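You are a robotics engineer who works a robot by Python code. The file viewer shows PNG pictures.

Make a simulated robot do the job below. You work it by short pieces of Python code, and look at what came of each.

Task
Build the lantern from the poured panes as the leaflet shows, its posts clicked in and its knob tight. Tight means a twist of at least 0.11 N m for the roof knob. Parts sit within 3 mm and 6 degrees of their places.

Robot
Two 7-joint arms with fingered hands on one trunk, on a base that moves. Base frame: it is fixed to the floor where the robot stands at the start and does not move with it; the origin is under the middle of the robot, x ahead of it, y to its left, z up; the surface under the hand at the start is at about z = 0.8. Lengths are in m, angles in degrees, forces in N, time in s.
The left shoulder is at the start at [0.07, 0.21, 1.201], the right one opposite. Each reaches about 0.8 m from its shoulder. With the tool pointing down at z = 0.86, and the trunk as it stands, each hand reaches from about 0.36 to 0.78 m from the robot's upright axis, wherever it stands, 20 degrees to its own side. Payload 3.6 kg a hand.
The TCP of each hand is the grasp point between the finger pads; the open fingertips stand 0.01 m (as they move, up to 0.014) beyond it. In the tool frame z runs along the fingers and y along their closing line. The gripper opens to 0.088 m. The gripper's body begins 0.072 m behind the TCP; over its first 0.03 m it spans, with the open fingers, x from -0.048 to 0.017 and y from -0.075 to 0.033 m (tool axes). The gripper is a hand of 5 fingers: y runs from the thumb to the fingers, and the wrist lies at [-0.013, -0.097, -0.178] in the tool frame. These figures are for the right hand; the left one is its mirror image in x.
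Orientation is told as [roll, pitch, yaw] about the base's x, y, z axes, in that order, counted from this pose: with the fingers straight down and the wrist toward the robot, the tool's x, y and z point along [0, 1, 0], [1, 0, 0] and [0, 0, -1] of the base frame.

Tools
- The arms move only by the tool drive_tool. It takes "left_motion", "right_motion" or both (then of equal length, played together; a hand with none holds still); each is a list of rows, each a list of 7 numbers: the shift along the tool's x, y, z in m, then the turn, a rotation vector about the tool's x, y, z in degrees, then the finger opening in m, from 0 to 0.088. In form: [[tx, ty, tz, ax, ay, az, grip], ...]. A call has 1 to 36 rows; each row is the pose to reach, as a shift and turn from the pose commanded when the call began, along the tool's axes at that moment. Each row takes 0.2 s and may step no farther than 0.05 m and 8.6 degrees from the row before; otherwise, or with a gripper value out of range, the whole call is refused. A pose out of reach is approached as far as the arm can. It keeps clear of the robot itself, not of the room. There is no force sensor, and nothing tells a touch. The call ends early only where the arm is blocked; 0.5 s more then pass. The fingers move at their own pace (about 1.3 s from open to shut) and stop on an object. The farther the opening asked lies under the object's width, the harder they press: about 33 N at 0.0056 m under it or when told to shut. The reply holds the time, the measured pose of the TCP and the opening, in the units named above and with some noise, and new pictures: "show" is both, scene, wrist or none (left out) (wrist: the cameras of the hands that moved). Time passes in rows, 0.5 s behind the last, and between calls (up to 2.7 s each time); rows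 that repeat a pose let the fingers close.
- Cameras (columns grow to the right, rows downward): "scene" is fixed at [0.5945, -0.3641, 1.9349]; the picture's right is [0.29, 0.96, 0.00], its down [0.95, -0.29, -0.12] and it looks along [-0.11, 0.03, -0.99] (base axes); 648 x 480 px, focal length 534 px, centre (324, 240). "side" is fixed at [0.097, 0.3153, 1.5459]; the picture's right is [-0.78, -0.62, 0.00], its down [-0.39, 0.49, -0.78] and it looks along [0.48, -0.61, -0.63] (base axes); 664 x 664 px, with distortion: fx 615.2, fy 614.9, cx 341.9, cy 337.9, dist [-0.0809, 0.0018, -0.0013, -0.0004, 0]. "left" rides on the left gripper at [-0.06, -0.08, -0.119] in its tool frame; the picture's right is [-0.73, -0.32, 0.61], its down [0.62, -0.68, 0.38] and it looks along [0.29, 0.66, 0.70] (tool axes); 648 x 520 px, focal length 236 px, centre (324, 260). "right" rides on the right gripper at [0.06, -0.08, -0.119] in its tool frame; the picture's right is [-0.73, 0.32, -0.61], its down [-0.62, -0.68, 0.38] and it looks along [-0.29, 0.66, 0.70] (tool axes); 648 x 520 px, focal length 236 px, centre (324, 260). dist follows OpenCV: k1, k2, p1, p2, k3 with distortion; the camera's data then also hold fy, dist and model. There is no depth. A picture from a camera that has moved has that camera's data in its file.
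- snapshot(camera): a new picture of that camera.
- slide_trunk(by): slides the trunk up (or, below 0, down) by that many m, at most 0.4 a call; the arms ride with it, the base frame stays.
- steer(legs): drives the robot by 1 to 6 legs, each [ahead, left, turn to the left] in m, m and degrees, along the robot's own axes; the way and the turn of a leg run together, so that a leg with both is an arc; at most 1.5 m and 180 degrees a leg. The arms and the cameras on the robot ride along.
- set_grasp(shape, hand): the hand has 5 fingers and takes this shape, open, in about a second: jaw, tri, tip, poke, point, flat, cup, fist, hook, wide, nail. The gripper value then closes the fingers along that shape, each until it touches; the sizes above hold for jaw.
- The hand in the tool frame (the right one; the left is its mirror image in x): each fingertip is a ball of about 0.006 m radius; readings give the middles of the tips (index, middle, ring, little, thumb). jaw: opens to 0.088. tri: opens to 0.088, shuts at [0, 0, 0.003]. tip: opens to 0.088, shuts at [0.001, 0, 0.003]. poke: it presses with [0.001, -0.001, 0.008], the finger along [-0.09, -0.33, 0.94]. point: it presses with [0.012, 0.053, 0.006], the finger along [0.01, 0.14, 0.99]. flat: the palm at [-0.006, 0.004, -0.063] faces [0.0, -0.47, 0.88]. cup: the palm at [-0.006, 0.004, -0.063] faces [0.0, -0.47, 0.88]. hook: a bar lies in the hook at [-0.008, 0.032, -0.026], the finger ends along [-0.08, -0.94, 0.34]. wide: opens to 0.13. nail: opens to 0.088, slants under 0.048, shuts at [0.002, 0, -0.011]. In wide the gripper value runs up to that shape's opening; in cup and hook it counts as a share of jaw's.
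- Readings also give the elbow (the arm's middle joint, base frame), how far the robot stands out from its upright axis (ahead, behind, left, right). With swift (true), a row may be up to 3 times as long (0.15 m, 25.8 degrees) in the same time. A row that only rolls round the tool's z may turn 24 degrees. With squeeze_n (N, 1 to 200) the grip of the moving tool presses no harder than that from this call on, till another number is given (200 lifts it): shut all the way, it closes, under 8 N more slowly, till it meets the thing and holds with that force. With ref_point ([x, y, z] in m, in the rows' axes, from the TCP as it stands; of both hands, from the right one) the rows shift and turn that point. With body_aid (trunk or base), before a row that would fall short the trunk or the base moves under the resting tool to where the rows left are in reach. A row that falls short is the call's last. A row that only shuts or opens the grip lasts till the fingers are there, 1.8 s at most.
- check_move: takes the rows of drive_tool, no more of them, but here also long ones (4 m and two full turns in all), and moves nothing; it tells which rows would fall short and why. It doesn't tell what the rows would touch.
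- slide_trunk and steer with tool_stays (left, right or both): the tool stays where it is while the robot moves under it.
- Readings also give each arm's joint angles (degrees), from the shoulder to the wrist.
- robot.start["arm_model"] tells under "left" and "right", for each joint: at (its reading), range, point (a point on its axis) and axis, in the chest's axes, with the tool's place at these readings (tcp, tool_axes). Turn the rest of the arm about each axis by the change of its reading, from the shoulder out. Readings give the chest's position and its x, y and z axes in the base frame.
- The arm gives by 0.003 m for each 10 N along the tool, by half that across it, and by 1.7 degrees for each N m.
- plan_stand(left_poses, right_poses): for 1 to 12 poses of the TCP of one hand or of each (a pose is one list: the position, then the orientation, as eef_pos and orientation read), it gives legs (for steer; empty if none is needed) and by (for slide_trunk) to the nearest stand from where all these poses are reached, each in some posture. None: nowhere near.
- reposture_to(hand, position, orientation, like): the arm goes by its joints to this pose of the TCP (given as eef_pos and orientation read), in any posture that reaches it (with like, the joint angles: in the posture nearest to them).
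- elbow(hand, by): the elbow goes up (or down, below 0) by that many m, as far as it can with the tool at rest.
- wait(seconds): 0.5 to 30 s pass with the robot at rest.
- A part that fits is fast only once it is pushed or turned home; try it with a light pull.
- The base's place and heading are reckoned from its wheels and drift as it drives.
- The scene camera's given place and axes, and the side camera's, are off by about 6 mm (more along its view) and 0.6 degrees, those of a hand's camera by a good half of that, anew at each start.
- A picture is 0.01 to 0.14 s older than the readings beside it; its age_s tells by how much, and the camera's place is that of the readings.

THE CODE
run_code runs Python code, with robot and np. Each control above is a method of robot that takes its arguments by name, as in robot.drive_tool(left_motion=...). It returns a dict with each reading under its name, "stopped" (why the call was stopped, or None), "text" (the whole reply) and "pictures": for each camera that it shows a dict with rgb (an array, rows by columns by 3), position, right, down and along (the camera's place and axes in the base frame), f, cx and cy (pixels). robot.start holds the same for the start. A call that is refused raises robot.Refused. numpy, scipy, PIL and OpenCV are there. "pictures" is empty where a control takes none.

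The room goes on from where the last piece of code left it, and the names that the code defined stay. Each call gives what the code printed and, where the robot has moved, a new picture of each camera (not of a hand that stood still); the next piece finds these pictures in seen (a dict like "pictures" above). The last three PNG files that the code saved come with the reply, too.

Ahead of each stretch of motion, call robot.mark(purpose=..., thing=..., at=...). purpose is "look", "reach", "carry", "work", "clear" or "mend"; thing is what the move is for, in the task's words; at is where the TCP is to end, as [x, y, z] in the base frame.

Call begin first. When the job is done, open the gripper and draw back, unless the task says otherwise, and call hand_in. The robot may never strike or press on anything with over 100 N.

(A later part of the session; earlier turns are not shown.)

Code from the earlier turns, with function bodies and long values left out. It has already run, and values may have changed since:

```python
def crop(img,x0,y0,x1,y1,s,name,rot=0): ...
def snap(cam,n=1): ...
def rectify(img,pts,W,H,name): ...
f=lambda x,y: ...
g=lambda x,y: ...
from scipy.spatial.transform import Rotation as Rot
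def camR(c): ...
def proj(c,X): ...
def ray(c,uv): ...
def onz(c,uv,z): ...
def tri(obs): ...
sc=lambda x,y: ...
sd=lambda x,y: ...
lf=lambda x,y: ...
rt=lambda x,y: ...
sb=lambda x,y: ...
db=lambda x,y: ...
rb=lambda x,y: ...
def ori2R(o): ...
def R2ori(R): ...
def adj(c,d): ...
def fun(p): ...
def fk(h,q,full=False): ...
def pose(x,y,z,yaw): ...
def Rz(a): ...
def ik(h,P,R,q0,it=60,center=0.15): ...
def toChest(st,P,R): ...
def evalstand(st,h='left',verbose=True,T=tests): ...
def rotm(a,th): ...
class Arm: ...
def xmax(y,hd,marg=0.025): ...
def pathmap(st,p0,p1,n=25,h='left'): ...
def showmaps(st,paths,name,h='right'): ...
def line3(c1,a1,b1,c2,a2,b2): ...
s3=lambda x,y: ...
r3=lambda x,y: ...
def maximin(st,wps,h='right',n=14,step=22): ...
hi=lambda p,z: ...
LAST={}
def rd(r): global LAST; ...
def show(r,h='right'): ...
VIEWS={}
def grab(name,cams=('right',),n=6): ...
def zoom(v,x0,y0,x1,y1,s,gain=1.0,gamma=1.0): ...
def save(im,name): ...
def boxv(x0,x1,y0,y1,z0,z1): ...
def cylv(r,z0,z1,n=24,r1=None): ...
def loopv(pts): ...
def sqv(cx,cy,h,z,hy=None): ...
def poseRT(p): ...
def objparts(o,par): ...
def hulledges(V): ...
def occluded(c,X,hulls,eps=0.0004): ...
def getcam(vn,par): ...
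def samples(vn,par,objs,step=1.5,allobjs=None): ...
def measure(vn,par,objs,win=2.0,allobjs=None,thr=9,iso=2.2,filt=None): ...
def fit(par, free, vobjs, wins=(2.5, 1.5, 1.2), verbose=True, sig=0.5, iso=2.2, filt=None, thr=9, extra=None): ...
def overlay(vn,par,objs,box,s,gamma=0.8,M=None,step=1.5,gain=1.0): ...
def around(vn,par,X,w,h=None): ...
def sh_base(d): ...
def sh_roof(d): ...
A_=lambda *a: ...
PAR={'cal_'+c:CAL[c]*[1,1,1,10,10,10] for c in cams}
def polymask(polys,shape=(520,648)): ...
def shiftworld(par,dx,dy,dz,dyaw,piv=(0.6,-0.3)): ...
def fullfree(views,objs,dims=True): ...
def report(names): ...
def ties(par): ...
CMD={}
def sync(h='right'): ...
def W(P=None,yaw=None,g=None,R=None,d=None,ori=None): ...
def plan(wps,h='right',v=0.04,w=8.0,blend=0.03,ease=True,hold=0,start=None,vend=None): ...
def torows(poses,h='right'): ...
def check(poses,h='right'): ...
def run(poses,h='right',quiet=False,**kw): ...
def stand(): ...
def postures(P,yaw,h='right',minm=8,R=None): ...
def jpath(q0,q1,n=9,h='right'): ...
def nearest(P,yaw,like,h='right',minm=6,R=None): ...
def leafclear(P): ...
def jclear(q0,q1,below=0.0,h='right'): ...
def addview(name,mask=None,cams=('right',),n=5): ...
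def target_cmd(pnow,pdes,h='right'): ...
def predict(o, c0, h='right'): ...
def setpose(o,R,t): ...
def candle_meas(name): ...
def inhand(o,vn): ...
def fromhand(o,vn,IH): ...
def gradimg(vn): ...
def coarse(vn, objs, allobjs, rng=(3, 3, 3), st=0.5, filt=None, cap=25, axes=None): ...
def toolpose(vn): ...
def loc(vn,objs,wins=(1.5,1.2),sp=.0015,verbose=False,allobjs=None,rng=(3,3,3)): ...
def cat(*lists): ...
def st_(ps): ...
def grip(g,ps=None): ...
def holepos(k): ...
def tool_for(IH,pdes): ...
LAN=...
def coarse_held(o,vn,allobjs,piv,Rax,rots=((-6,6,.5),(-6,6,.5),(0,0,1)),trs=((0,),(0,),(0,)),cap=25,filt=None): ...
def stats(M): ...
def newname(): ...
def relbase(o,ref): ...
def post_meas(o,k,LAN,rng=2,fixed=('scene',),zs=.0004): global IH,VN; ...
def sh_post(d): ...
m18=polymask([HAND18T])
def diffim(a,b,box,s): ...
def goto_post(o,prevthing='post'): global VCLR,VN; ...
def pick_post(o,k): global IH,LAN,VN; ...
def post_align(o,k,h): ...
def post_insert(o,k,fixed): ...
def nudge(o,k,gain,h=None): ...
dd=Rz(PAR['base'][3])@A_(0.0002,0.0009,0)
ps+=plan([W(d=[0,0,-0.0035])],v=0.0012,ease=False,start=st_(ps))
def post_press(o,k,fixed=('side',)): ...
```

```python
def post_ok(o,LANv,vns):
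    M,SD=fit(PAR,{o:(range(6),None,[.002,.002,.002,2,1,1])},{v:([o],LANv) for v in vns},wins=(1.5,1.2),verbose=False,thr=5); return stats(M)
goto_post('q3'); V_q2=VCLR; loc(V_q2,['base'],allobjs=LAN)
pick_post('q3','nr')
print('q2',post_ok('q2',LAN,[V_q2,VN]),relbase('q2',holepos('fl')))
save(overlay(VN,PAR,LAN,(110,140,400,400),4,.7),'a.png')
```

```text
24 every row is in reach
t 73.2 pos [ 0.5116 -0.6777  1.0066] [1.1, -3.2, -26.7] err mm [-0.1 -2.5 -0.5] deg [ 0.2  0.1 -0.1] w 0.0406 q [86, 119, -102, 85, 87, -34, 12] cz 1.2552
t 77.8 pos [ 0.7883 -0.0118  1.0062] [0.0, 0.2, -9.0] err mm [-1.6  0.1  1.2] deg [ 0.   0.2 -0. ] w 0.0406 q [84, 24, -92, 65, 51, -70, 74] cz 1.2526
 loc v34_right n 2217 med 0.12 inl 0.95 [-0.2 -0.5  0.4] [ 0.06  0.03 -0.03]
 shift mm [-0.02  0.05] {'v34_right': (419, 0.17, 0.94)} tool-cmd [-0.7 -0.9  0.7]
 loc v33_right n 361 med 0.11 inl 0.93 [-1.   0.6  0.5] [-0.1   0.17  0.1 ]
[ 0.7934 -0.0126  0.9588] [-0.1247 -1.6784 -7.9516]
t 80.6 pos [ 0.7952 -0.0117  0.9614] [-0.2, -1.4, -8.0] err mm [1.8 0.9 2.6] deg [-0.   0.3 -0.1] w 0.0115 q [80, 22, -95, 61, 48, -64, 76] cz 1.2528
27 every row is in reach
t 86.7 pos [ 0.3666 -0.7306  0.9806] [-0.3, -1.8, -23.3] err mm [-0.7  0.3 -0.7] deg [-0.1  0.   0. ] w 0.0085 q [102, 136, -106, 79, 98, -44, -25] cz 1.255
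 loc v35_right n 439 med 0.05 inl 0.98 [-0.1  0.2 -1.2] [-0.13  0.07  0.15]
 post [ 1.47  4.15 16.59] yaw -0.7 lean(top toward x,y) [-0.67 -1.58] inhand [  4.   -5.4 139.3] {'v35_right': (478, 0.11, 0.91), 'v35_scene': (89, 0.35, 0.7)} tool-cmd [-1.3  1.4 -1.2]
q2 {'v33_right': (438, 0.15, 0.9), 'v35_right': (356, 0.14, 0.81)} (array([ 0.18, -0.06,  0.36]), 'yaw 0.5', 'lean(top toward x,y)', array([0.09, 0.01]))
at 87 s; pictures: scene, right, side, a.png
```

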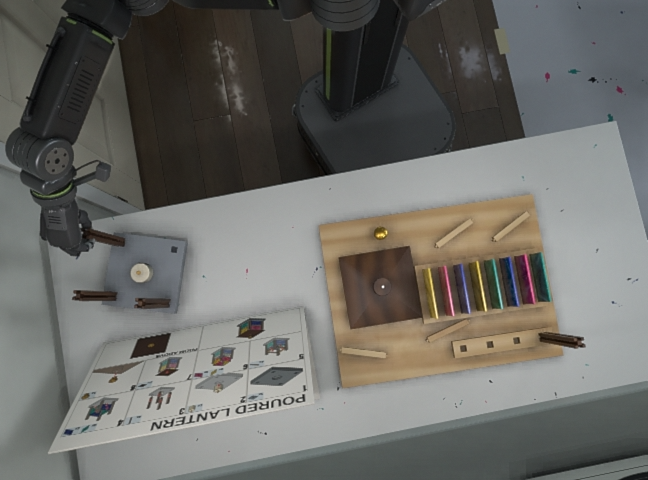

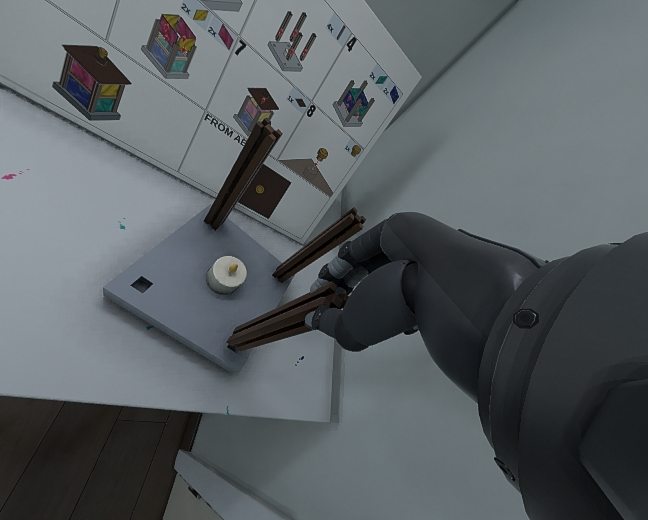

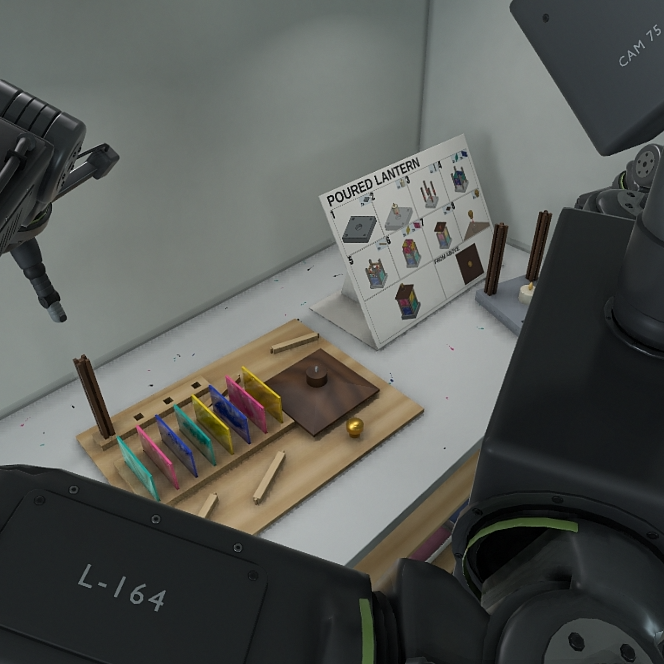

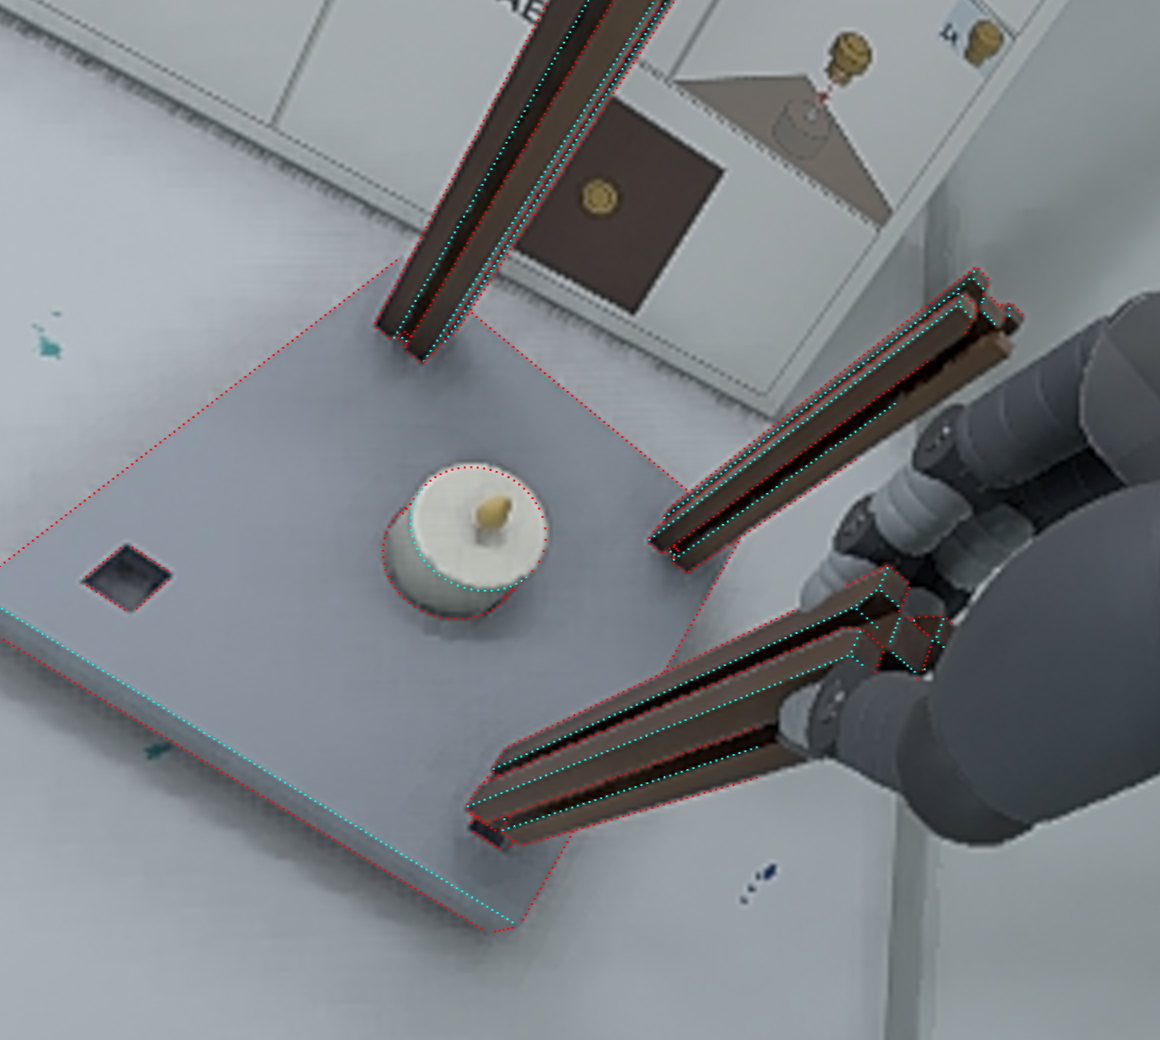

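```python
def post_enter(o,k,fixed):
    run(post_align(o,k,0.0025)); post_meas(o,k,LAN,fixed=fixed,zs=.0007)
    for i in range(3):
        e=relbase(o,holepos(k))[0]
        if max(abs(e[0]),abs(e[1]))<1.4: break
        run(nudge(o,k,0.65,0.002)); post_meas(o,k,LAN,fixed=fixed,zs=.0007)
    ps=nudge(o,k,0.7,0.0015); ps+=plan([W(d=[0,0,-0.0042])],v=0.0014,ease=False,start=st_(ps))
    run(ps); post_meas(o,k,LAN,fixed=fixed,zs=.001)
    return relbase(o,holepos(k))[0][2]<10.8
ok=post_enter('q3','nr',('scene',)); print(ok)
if ok: post_press('q3','nr',('scene',))
```

```text
t 87.4 pos [ 0.3682 -0.7325  0.979 ] [-1.9, -1.2, -22.6] err mm [ 0.9 -1.3 -0.2] deg [-0.2 -0.1 -0.1] w 0.0082 q [101, 136, -106, 79, 97, -44, -24] cz 1.255
 loc v36_right n 468 med 0.05 inl 0.98 [-0.4  0.9 -0.5] [-0.15  0.1   0.16]
 post [ 4.88  0.52 14.37] yaw -2.6 lean(top toward x,y) [-1.15 -0.46] inhand [  5.2  -2.8 140.1] {'v36_right': (471, 0.11, 0.92), 'v36_scene': (84, 0.12, 0.89)} tool-cmd [ 0.1 -0.2 -0.6]
t 88.1 pos [ 0.363  -0.7306  0.9795] [-1.9, -1.2, -22.7] err mm [-1.3 -0.4  0.6] deg [-0.2 -0.1 -0.2] w 0.0082 q [101, 136, -106, 80, 97, -44, -25] cz 1.255
 loc v37_right n 452 med 0.06 inl 0.98 [-0.1  0.5 -2.2] [-0.17  0.07  0.14]
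 post [ 1.02  0.1  14.93] yaw -2.8 lean(top toward x,y) [-1.14 -0.66] inhand [  6.2  -2.7 140.3] {'v37_right': (462, 0.1, 0.92), 'v37_scene': (86, 0.14, 0.87)} tool-cmd [-0.9 -0.5  0.6]
t 89.6 pos [ 0.3633 -0.7306  0.9763] [-1.9, -1.2, -22.7] err mm [-0.3 -0.7  3.1] deg [-0.2 -0.1 -0.2] w 0.0083 q [101, 136, -107, 80, 97, -43, -25] cz 1.255
 loc v38_right n 459 med 0.07 inl 0.97 [-0.7  0.1 -0.4] [-0.14  0.02  0.09]
 post [ 1.17 -3.62 11.48] yaw -0.4 lean(top toward x,y) [-1.55  1.03] inhand [  1.9  -2.3 139.9] {'v38_right': (454, 0.11, 0.89), 'v38_scene': (81, 0.15, 0.83)} tool-cmd [-0.4 -0.   2.2]
False
at 90 s; pictures: scene, right, side
```

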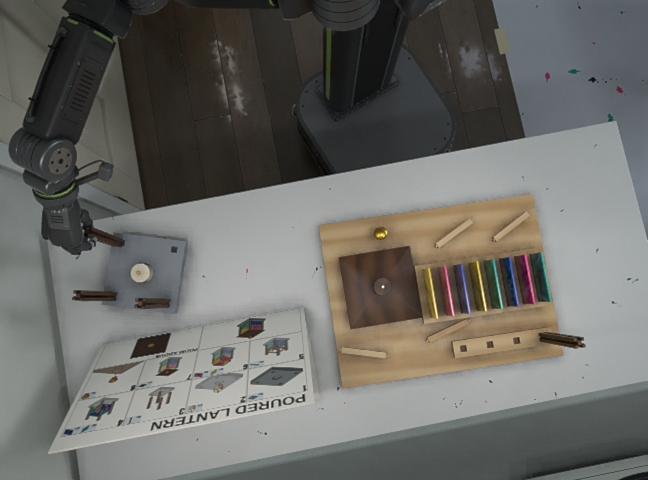

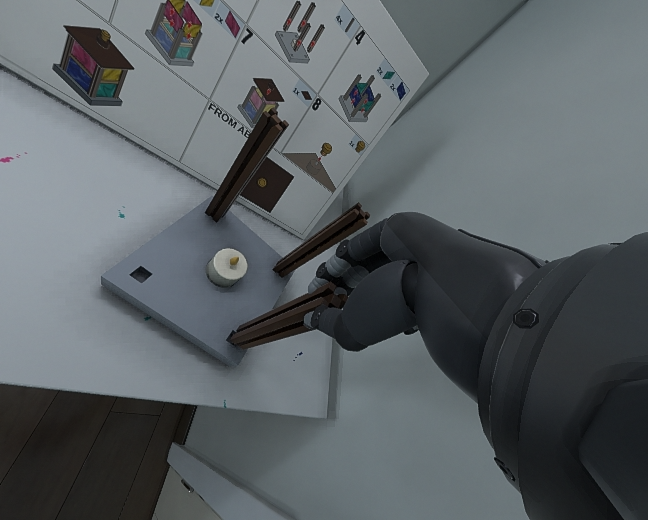

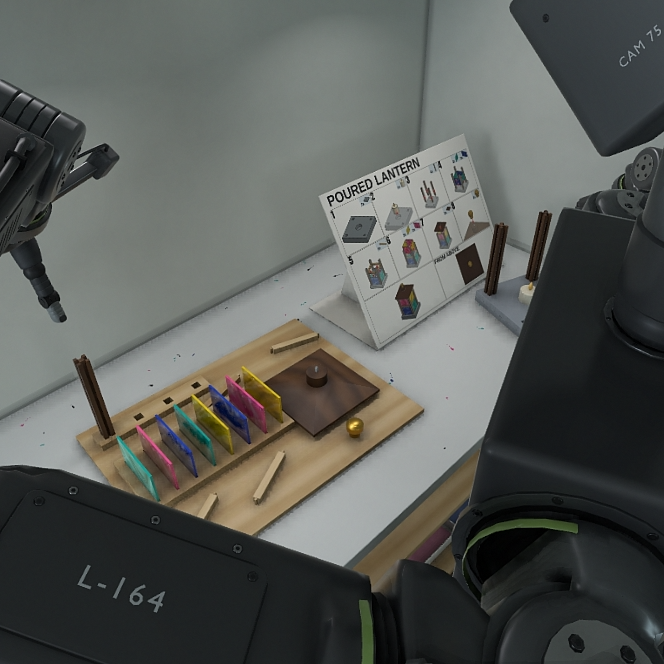

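```python
robot.mark(purpose='mend',thing='post',at=list(CMD['right']['P']+[0,0,-0.009]))
ps=plan([W(d=[0,0,0.0035])],ease=False); hp=holepos('nr')
P,R=target_cmd(PAR['q3'],A_(hp[0],hp[1],PAR['q3'][2]+0.0035,PAR['base'][3],0,0))
ps+=plan([W(P,R=R)],v=0.004,w=2,hold=1,start=st_(ps)); r=run(ps); print(r['right_fingertips'])
post_meas('q3','nr',LAN,fixed=('scene',),zs=.0007)
```

```text
t 90.9 pos [ 0.3672 -0.7301  0.9778] [-0.7, 0.2, -22.1] err mm [ 0.8 -0.2  1.1] deg [-0.1 -0.2  0. ] w 0.0027 q [101, 135, -106, 77, 99, -46, -26] cz 1.255
[[0.0062, 0.0006, 0.0025], [-0.0082, 0.0118, 0.0037], [-0.021, -0.0039, -0.0551], [-0.0303, -0.0046, -0.0588], [-0.0035, -0.0081, 0.0009]]
 loc v39_right n 452 med 0.06 inl 0.98 [-0.2  0.6 -0.5] [-0.17  0.03  0.17]
 post [ 3.78 -2.59 12.34] yaw -10.8 lean(top toward x,y) [-1.09 -0.4 ] inhand [ -1.2   0.7 140.7] {'v39_right': (338, 0.11, 0.89), 'v39_scene': (67, 0.37, 0.6)} tool-cmd [ 0.  -0.5  0.4]
at 91 s; pictures: scene, right, side
```

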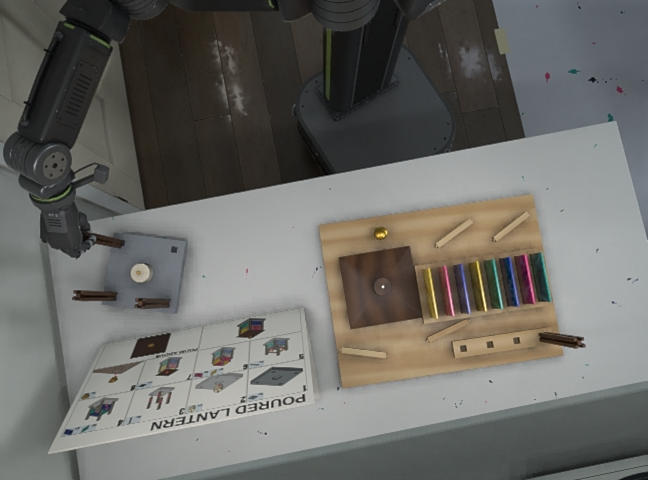

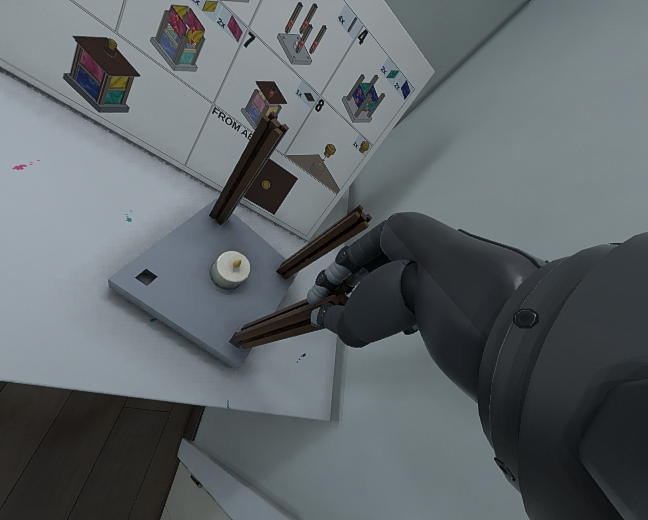

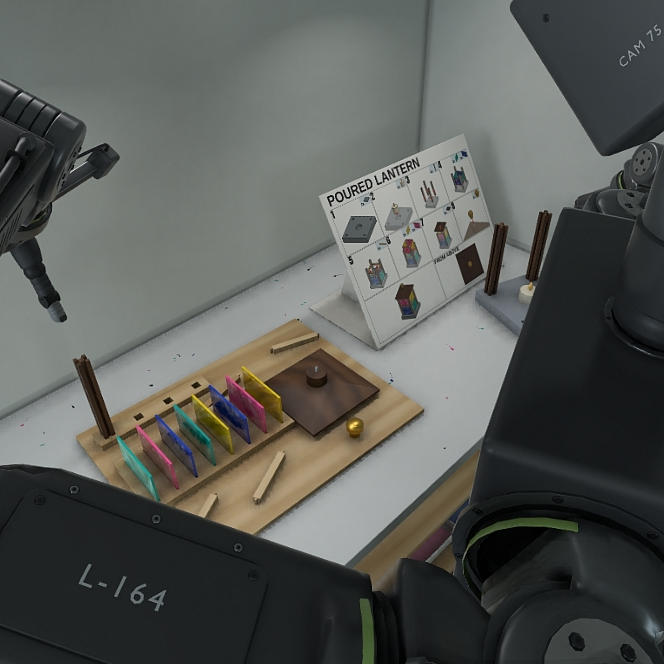

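```python
HANDX=[(648,228),(600,240),(550,256),(500,232),(460,222),(415,207),(388,210),(345,232),(318,266),(303,294),(308,306),(306,326),(322,345),(350,352),(420,336),(478,400),(520,520),(648,520)]
VIEWS[VN]['mask']=polymask([HANDX])
Pt,Rt=toolpose(VN)
print(coarse_held('q3',VN,LAN,Pt,Rt,rots=((-1.5,1.5,.5),(-1.5,1.5,.5),(-8,8,2)),trs=((-2,-1,0,1,2),(-2,-1,0,1,2),(0,))))
M,SD=fit(PAR,{'q3':(range(6),None,[.002,.002,.001,4,1,1])},{v:(['q3'],LAN) for v in (VN,VN.replace('right','scene'))},wins=(1.5,1.3,1.2),verbose=False); print(relbase('q3',holepos('nr')),stats(M),inhand('q3',VN)[1])
save(np.vstack([np.hstack([zoom(VIEWS['v38_right'],220,255,360,365,5,1,.6),zoom(VIEWS[VN],220,255,360,365,5,1,.6)]),np.hstack([overlay(VN,PAR,LAN,(220,255,360,365),5,.6),overlay(VN.replace('right','scene'),PAR,LAN,(65,215,135,270),10,.6)])]),'a.png')
```

```text
(array([0., 0., 0., 0., 0., 0.]), np.float64(18.507084891303787))
(array([ 3.21, -2.19, 12.68]), 'yaw -10.2', 'lean(top toward x,y)', array([ 0.58, -1.59])) {'v39_right': (303, 0.11, 0.99), 'v39_scene': (147, 0.21, 0.84)} [-0.0008  0.0001  0.1404]
at 91 s; pictures: a.png
```

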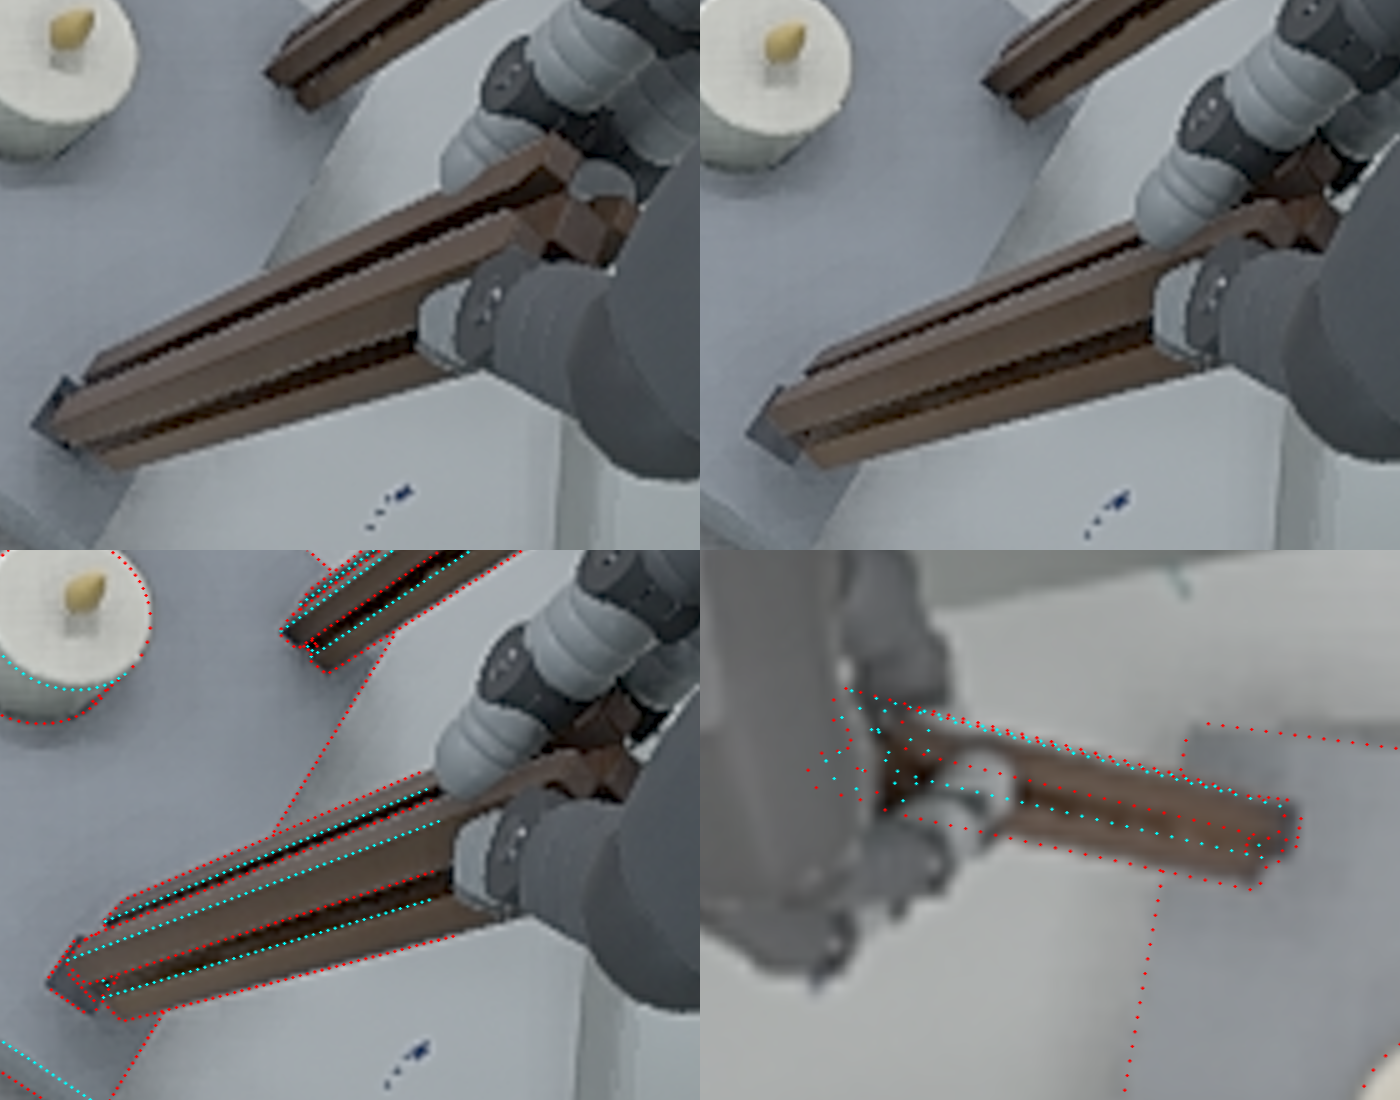

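```python
m18_std=m18; m18=polymask([HANDX]); IH=inhand('q3',VN)
hp=holepos('nr'); P,R=target_cmd(PAR['q3'],A_(hp[0],hp[1],hp[2]+0.0142,PAR['base'][3],0,0))
r=run(plan([W(P,R=R)],v=0.004,w=4,ease=False)); print(r['right_fingertips'])
post_meas('q3','nr',LAN,fixed=('scene',),zs=.0007)
```

```text
t 92.2 pos [ 0.3639 -0.7237  0.9797] [-2.1, -0.2, -11.8] err mm [ 0.4 -1.4  1.6] deg [ 0.1 -0.2  0.1] w 0.0021 q [104, 136, -105, 76, 103, -51, -40] cz 1.255
[[0.0041, -0.0109, -0.0059], [-0.0066, 0.0145, 0.006], [-0.021, -0.0039, -0.0551], [-0.0303, -0.0046, -0.0588], [-0.0072, -0.0007, -0.0018]]
 loc v40_right n 372 med 0.06 inl 0.97 [-1.7 -0.3 -1. ] [-0.07 -0.07  0.14]
 post [-2.56 -7.23 15.03] yaw -0.8 lean(top toward x,y) [0.97 2.07] inhand [ -7.2  -2.8 140.4] {'v40_right': (109, 0.48, 0.54), 'v40_scene': (40, 0.45, 0.6)} tool-cmd [-0.5 -1.1  1. ]
at 92 s; pictures: scene, right, side
```

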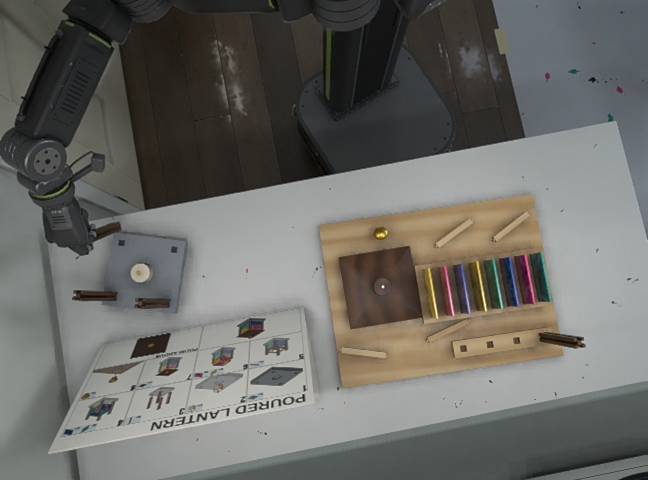

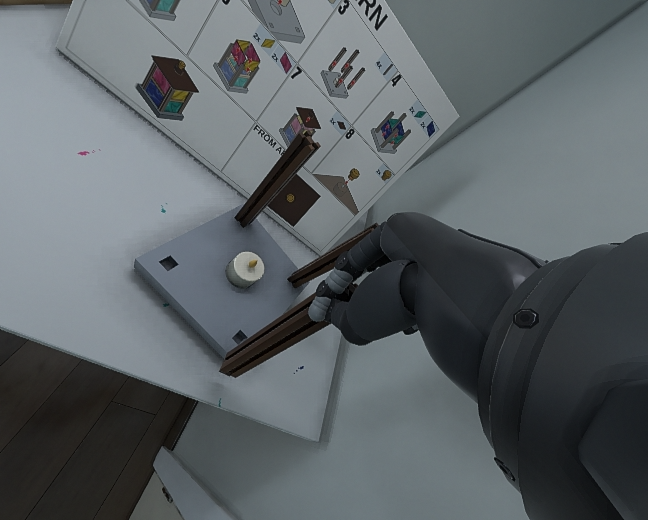

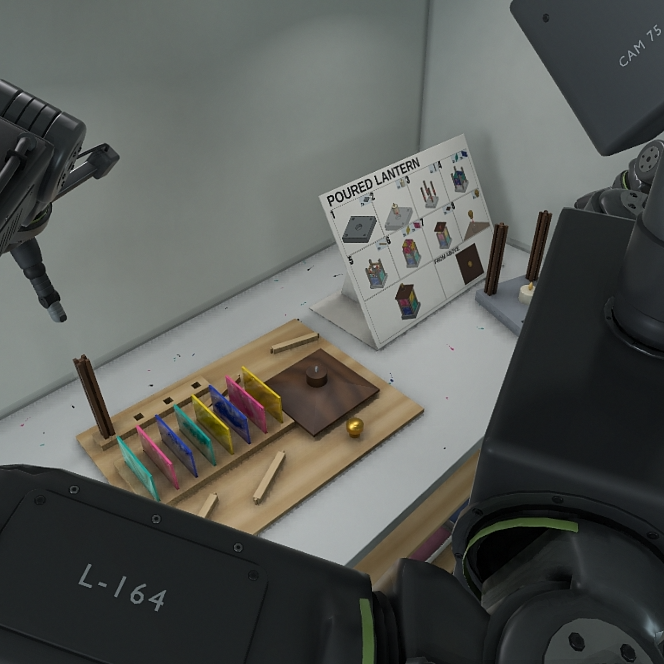

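```python
VIEWS[VN]['mask']=polymask([[(648,228),(600,240),(550,256),(500,232),(460,222),(415,207),(388,210),(345,250),(318,280),(304,312),(312,324),(330,326),(352,350),(420,336),(478,400),(520,520),(648,520)]])
SN=VN.replace('right','scene'); VIEWS[SN]['mask']=polymask([[(0,0),(170,0),(110,160),(80,200),(94,225),(96,256),(40,256)]],(480,648))
Pt,Rt=toolpose(VN); cr=getcam(VN,PAR); cs=getcam(SN,PAR)
foot,res=tri([(cr,(231,366)),(cs,(117,225))]); print(foot,res,Rt.T@(foot-Pt))
save(np.hstack([zoom(VIEWS[VN],210,250,370,385,6,1,.6),zoom(VIEWS[SN],60,200,141,281,10,1,.6)]),'a.png')
```

```text
[ 0.3302 -0.7227  0.8486] [array([-0.3382, -0.1239]), array([-0.7008,  0.194 ])] [-0.0015 -0.0324  0.1306]
at 92 s; pictures: a.png
```

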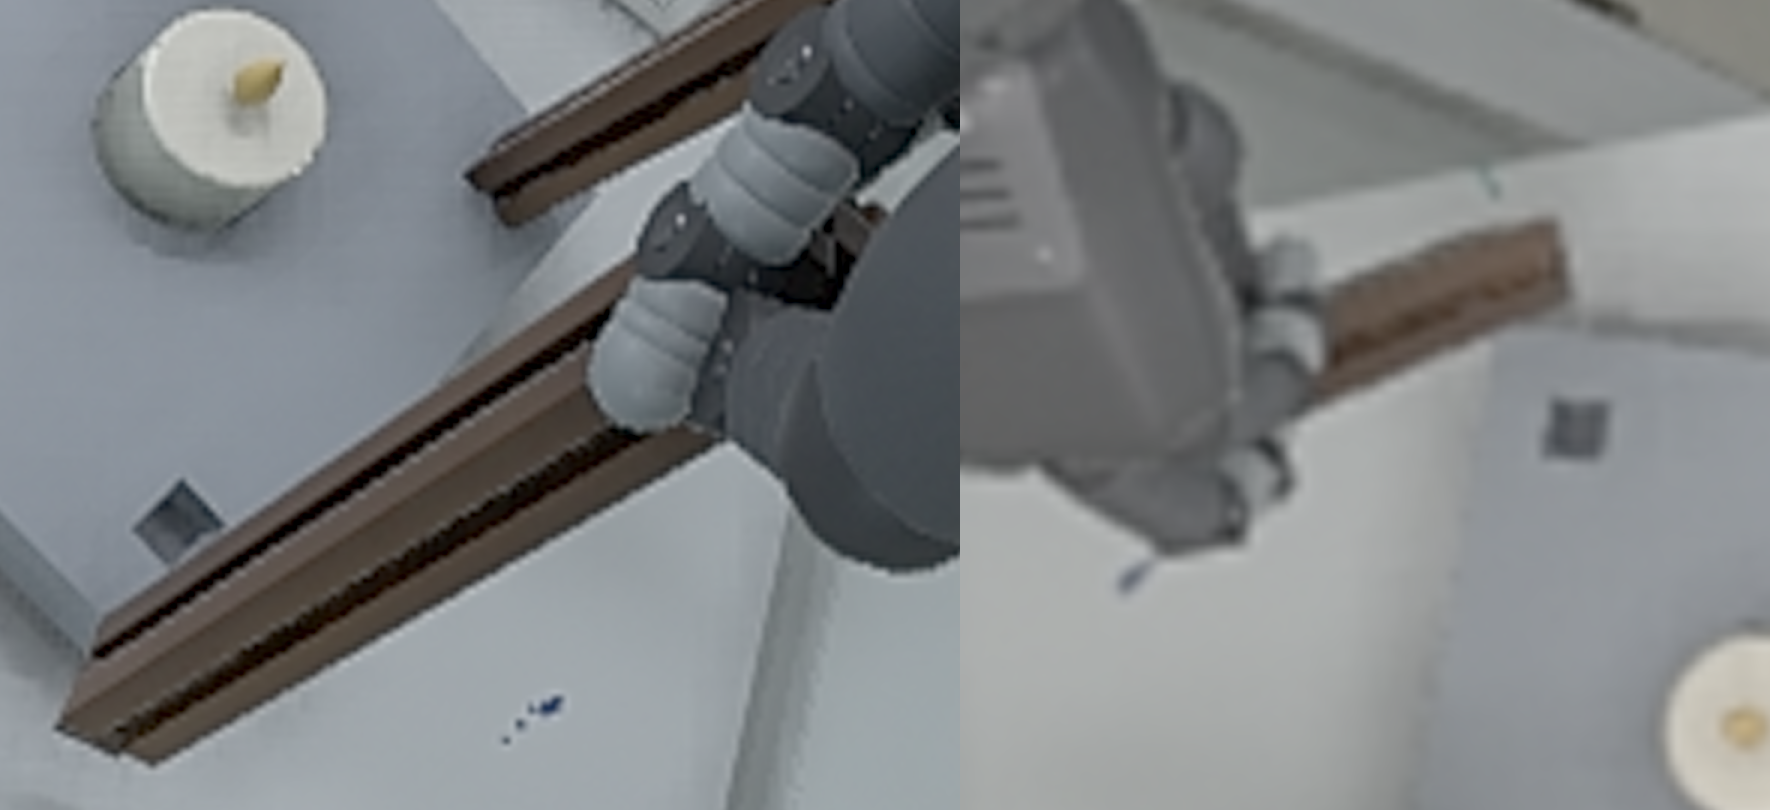

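```python
top=Pt+Rt@A_(-0.007,0.007,0.002); z=(top-foot)/np.linalg.norm(top-foot)
Rp=Rot.from_rotvec(np.cross([0,0,1],z)/np.linalg.norm(np.cross([0,0,1],z))*np.arccos(z[2])).as_matrix()@Rz(-24)
setpose('q3',Rp,foot)
for it in range(2):
    Rp,tp=poseRT(PAR['q3'])
    print(coarse_held('q3',VN,LAN,tp,Rp,rots=((-2,2,1),(-2,2,1),(-16,16,4)),trs=((-2,-1,0,1,2),(-2,-1,0,1,2),(0,))))
M,SD=fit(PAR,{'q3':(range(6),None,[.002,.002,.002,4,2,2])},{v:(['q3'],LAN) for v in (VN,SN)},wins=(2,1.5,1.3,1.2),verbose=False); print(relbase('q3',holepos('nr')),stats(M),inhand('q3',VN)[1],SD)
save(np.hstack([overlay(VN,PAR,LAN,(210,270,340,385),6,.6),overlay(SN,PAR,LAN,(70,205,139,274),10,.6)]),'a.png')
IH=inhand('q3',VN); hp=holepos('nr'); P,R=target_cmd(PAR['q3'],A_(hp[0],hp[1],hp[2]+0.017,PAR['base'][3],0,0)); print(P,R2ori(R))
postures(P,0,R=R,minm=10)
```

```text
(array([-1.   , -2.   , 16.   ,  0.002, -0.001,  0.   ]), np.float64(19.756150626516963))
(array([0., 0., 0., 0., 0., 0.]), np.float64(19.85928194795675))
(array([-30.11,  -8.56,  23.62]), 'yaw 16.1', 'lean(top toward x,y)', array([15.57,  3.18])) {'v40_right': (461, 0.13, 0.96), 'v40_scene': (44, 0.2, 0.95)} [-0.0029 -0.03    0.1316] {'q3': array([0.0001, 0.0003, 0.001 , 0.2874, 0.2137, 0.2804])}
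[ 0.3612 -0.7177  0.9747] [ -2.5298 -16.1661 -27.9412]
d 0.461
    -180 1 21 [  19  119 -112   91  -77  -42 -151] [ 0.22 -0.5   1.37]
    -165 1 18 [  38  123 -117   91  -85  -31 -154] [ 0.17 -0.5   1.36]
    -150 1 18 [  54  128 -119   91  -95  -21 -154] [ 0.12 -0.5   1.34]
    -135 1 13 [  68  133 -119   91 -116  -10 -143] [ 0.08 -0.5   1.31]
    -60 3 13 [-52  28  79  91  73 -47 -24] [ 0.05 -0.43  1.09]
    -45 3 23 [-40  26  85  91  66 -58 -28] [ 0.08 -0.42  1.05]
    -30 3 13 [-29  26  91  91  58 -67 -34] [ 0.12 -0.4   1.03]
    150 1 18 [ -28  114  -91   91  -62  -63 -141] [ 0.32 -0.49  1.34]
    150 3 17 [ 152   66   89   91  -62  -63 -141] [ 0.32 -0.49  1.34]
    165 1 25 [  -3  115 -103   91  -69  -53 -147] [ 0.27 -0.5   1.36]
at 92 s; pictures: a.png
```

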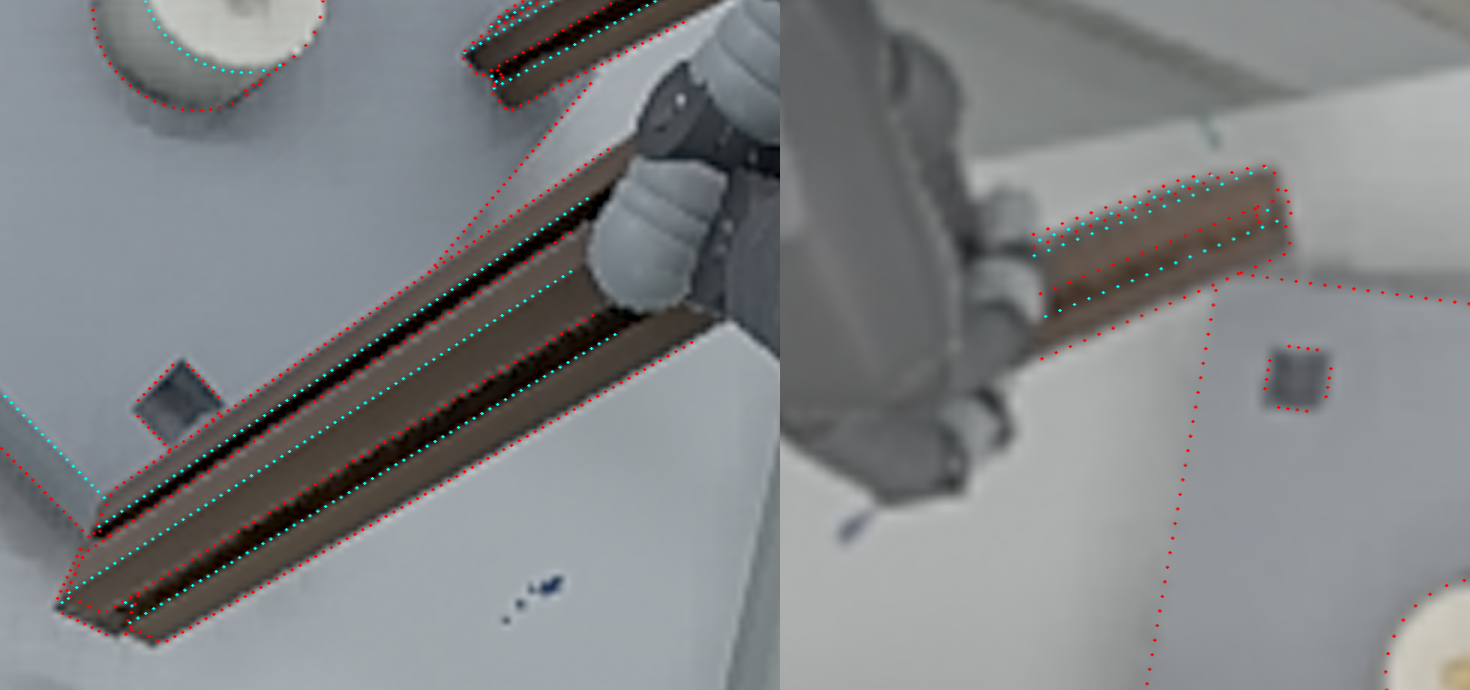

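```python
ps=plan([W(P,R=R)],v=0.004,w=4)
txt=check(ps+plan([W(d=[0,0,-0.025])],start=st_(ps))); print(len(ps),txt.split('\n')[0]); assert txt.startswith('every')
robot.mark(purpose='mend',thing='post',at=list(P))
m18=VIEWS[VN]['mask']
r=run(ps); print(r['right_fingertips'])
post_meas('q3','nr',LAN,rng=4,fixed=('scene',),zs=.001)
```

```text
8 every row is in reach
t 94.2 pos [ 0.3619 -0.719   0.9753] [-2.6, -16.2, -27.8] err mm [ 0.7 -1.3  0.6] deg [-0.1  0.   0.1] w 0.0015 q [101, 146, -111, 91, 94, -23, -19] cz 1.2555
[[0.003, -0.0114, -0.0068], [-0.0063, 0.0148, 0.0063], [-0.021, -0.0039, -0.0551], [-0.0303, -0.0046, -0.0588], [-0.0077, -0.0006, -0.0015]]
 loc v41_right n 502 med 0.07 inl 0.98 [-1.5  0.8  0.1] [-0.13  0.16  0.14]
 post [-5.1  -2.32 17.22] yaw 0.4 lean(top toward x,y) [2.95 1.01] inhand [ -5.2 -34.4 129.9] {'v41_right': (476, 0.09, 0.99), 'v41_scene': (144, 0.11, 0.9)} tool-cmd [-1.1 -0.   0.6]
at 94 s; pictures: scene, right, side
```

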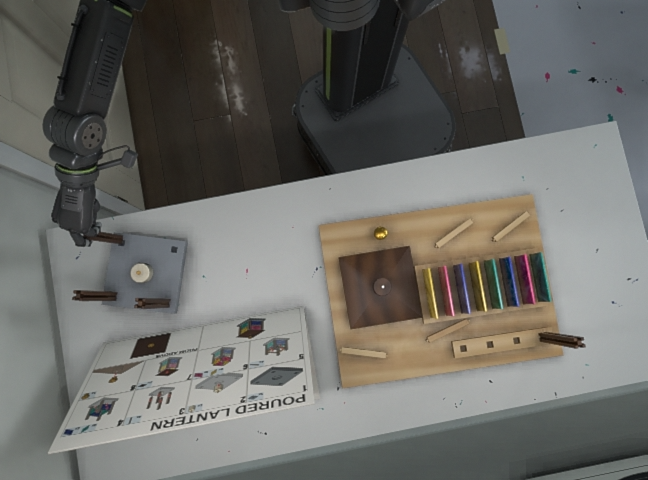

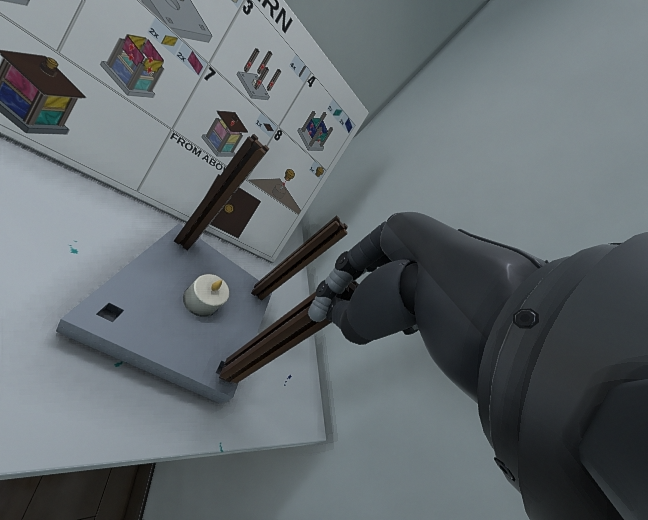

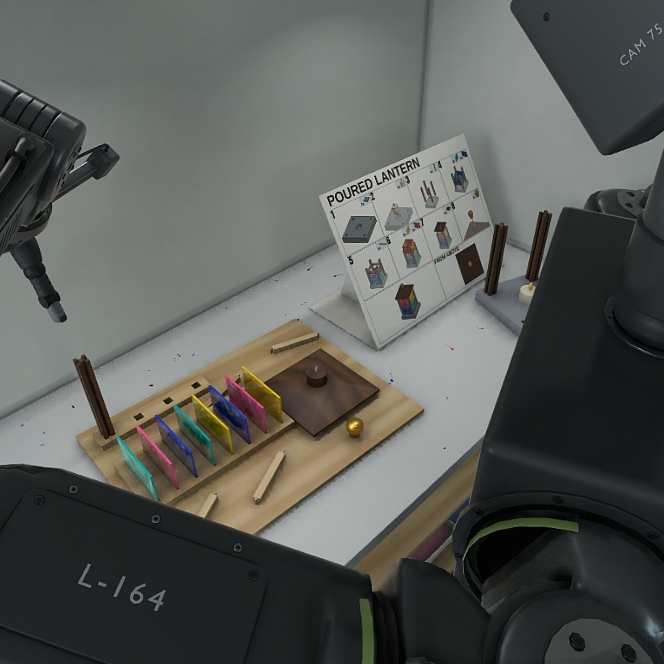

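```python
r=run(post_align('q3','nr',0.002)); print(r['right_fingertips'])
post_meas('q3','nr',LAN,rng=3,fixed=('scene',),zs=.001)
```

```text
t 95.4 pos [ 0.3589 -0.7169  0.9713] [-1.4, -18.8, -28.5] err mm [-0.7  0.  -0.1] deg [0.  0.3 0.1] w 0.0014 q [100, 146, -113, 91, 101, -18, -25] cz 1.2558
[[0.003, -0.0114, -0.0068], [-0.0063, 0.0148, 0.0063], [-0.021, -0.0039, -0.0551], [-0.0303, -0.0046, -0.0588], [-0.0077, -0.0006, -0.0015]]
 loc v42_right n 493 med 0.06 inl 0.97 [-0.6  0.2 -0.2] [-0.06  0.08  0.08]
 post [-0.87 -0.19 13.04] yaw 0.1 lean(top toward x,y) [ 0.54 -0.02] inhand [ -5.1 -34.9 130.8] {'v42_right': (485, 0.1, 0.98), 'v42_scene': (72, 0.21, 0.76)} tool-cmd [-1.2  0.   0.6]
at 95 s; pictures: scene, right, side
```

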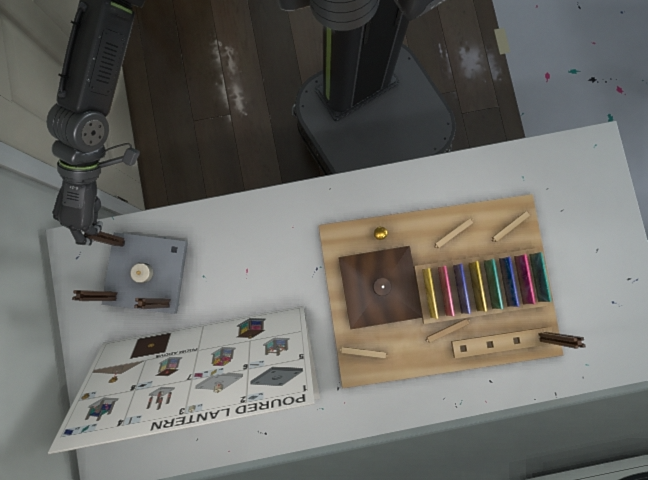

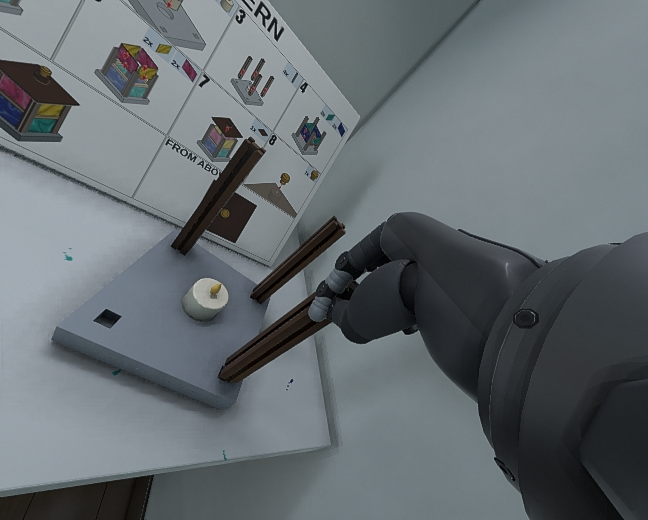

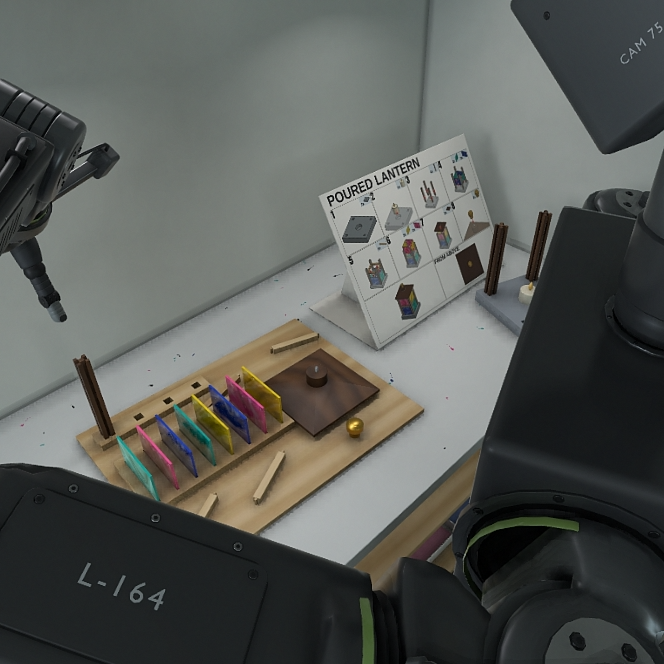

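```python
ps=nudge('q3','nr',0.9); ps+=plan([W(d=[0,0,-0.0042])],v=0.0014,ease=False,start=st_(ps))
r=run(ps); post_meas('q3','nr',LAN,rng=2,fixed=('scene',),zs=.001)
```

```text
t 96.6 pos [ 0.3603 -0.7181  0.9679] [-1.4, -18.8, -28.5] err mm [-0.1 -1.   0.7] deg [0.  0.3 0.1] w 0.0014 q [101, 146, -114, 90, 101, -18, -26] cz 1.2559
 loc v43_right n 504 med 0.07 inl 0.97 [-1.4  0.8 -1. ] [-0.08  0.14  0.06]
 post [ 0.32 -0.38  7.  ] yaw 0.1 lean(top toward x,y) [ 0.75 -0.1 ] inhand [ -5.1 -35.6 131.3] {'v43_right': (490, 0.1, 0.99), 'v43_scene': (101, 0.16, 0.82)} tool-cmd [-0.7 -0.9 -0.5]
at 97 s; pictures: scene, right, side
```

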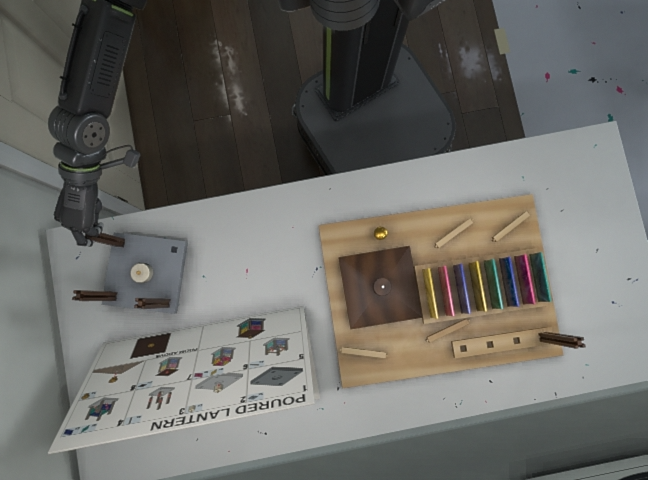

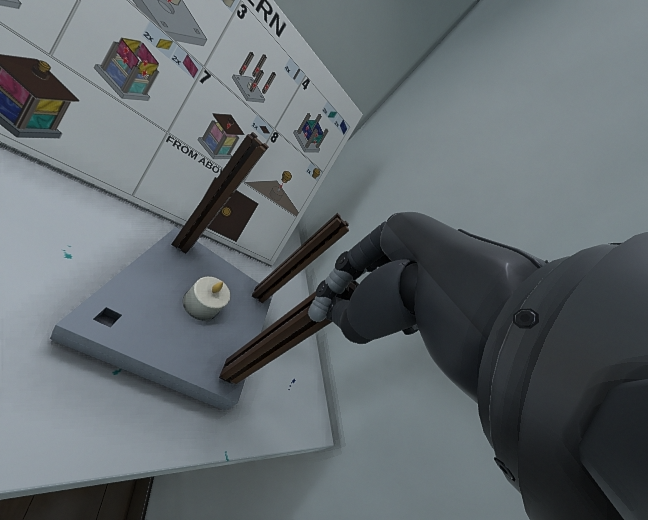

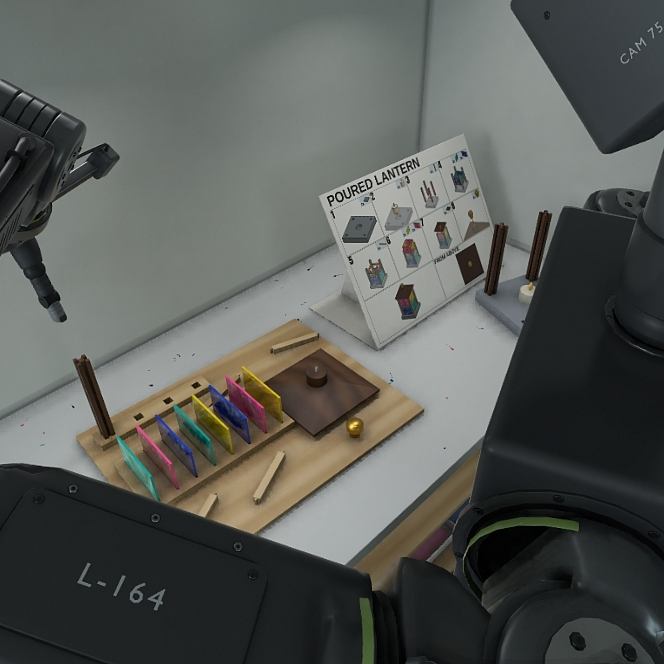

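```python
robot.mark(purpose='work',thing='post',at=list(CMD['right']['P']+[0,0,-0.007]))
dd=Rz(PAR['base'][3])@A_(-0.0015,0.0003,-0.004)
ps=plan([W(d=dd)],v=0.003,ease=False); ps+=plan([W(d=[0,0,-0.009])],v=0.003,ease=False,hold=1,start=st_(ps))
r=run(ps); print(r['right_fingertips']); post_meas('q3','nr',LAN,rng=2,fixed=('scene',),zs=.003)
```

```text
t 97.9 pos [ 0.3571 -0.7156  0.9608] [-1.7, -19.4, -28.3] err mm [-2.1  0.6  6.6] deg [-0.5 -0.1  0.2] w 0.002 q [103, 146, -115, 89, 102, -18, -28] cz 1.2552
[[0.0029, -0.0109, -0.0052], [-0.0062, 0.0161, 0.0062], [-0.0208, -0.0039, -0.0564], [-0.0305, -0.0039, -0.0603], [-0.0082, 0.0017, -0.0033]]
 loc v44_right n 496 med 0.06 inl 0.98 [-1.2  0.8 -0.2] [ 0.14 -0.08 -0.17]
 post [-0.42  0.1   1.17] yaw 2.3 lean(top toward x,y) [0.06 0.02] inhand [ -4.5 -34.8 130.5] {'v44_right': (489, 0.13, 0.99), 'v44_scene': (63, 0.12, 0.81)} tool-cmd [-1.6 -0.4  5.6]
at 98 s; pictures: scene, right, side
```

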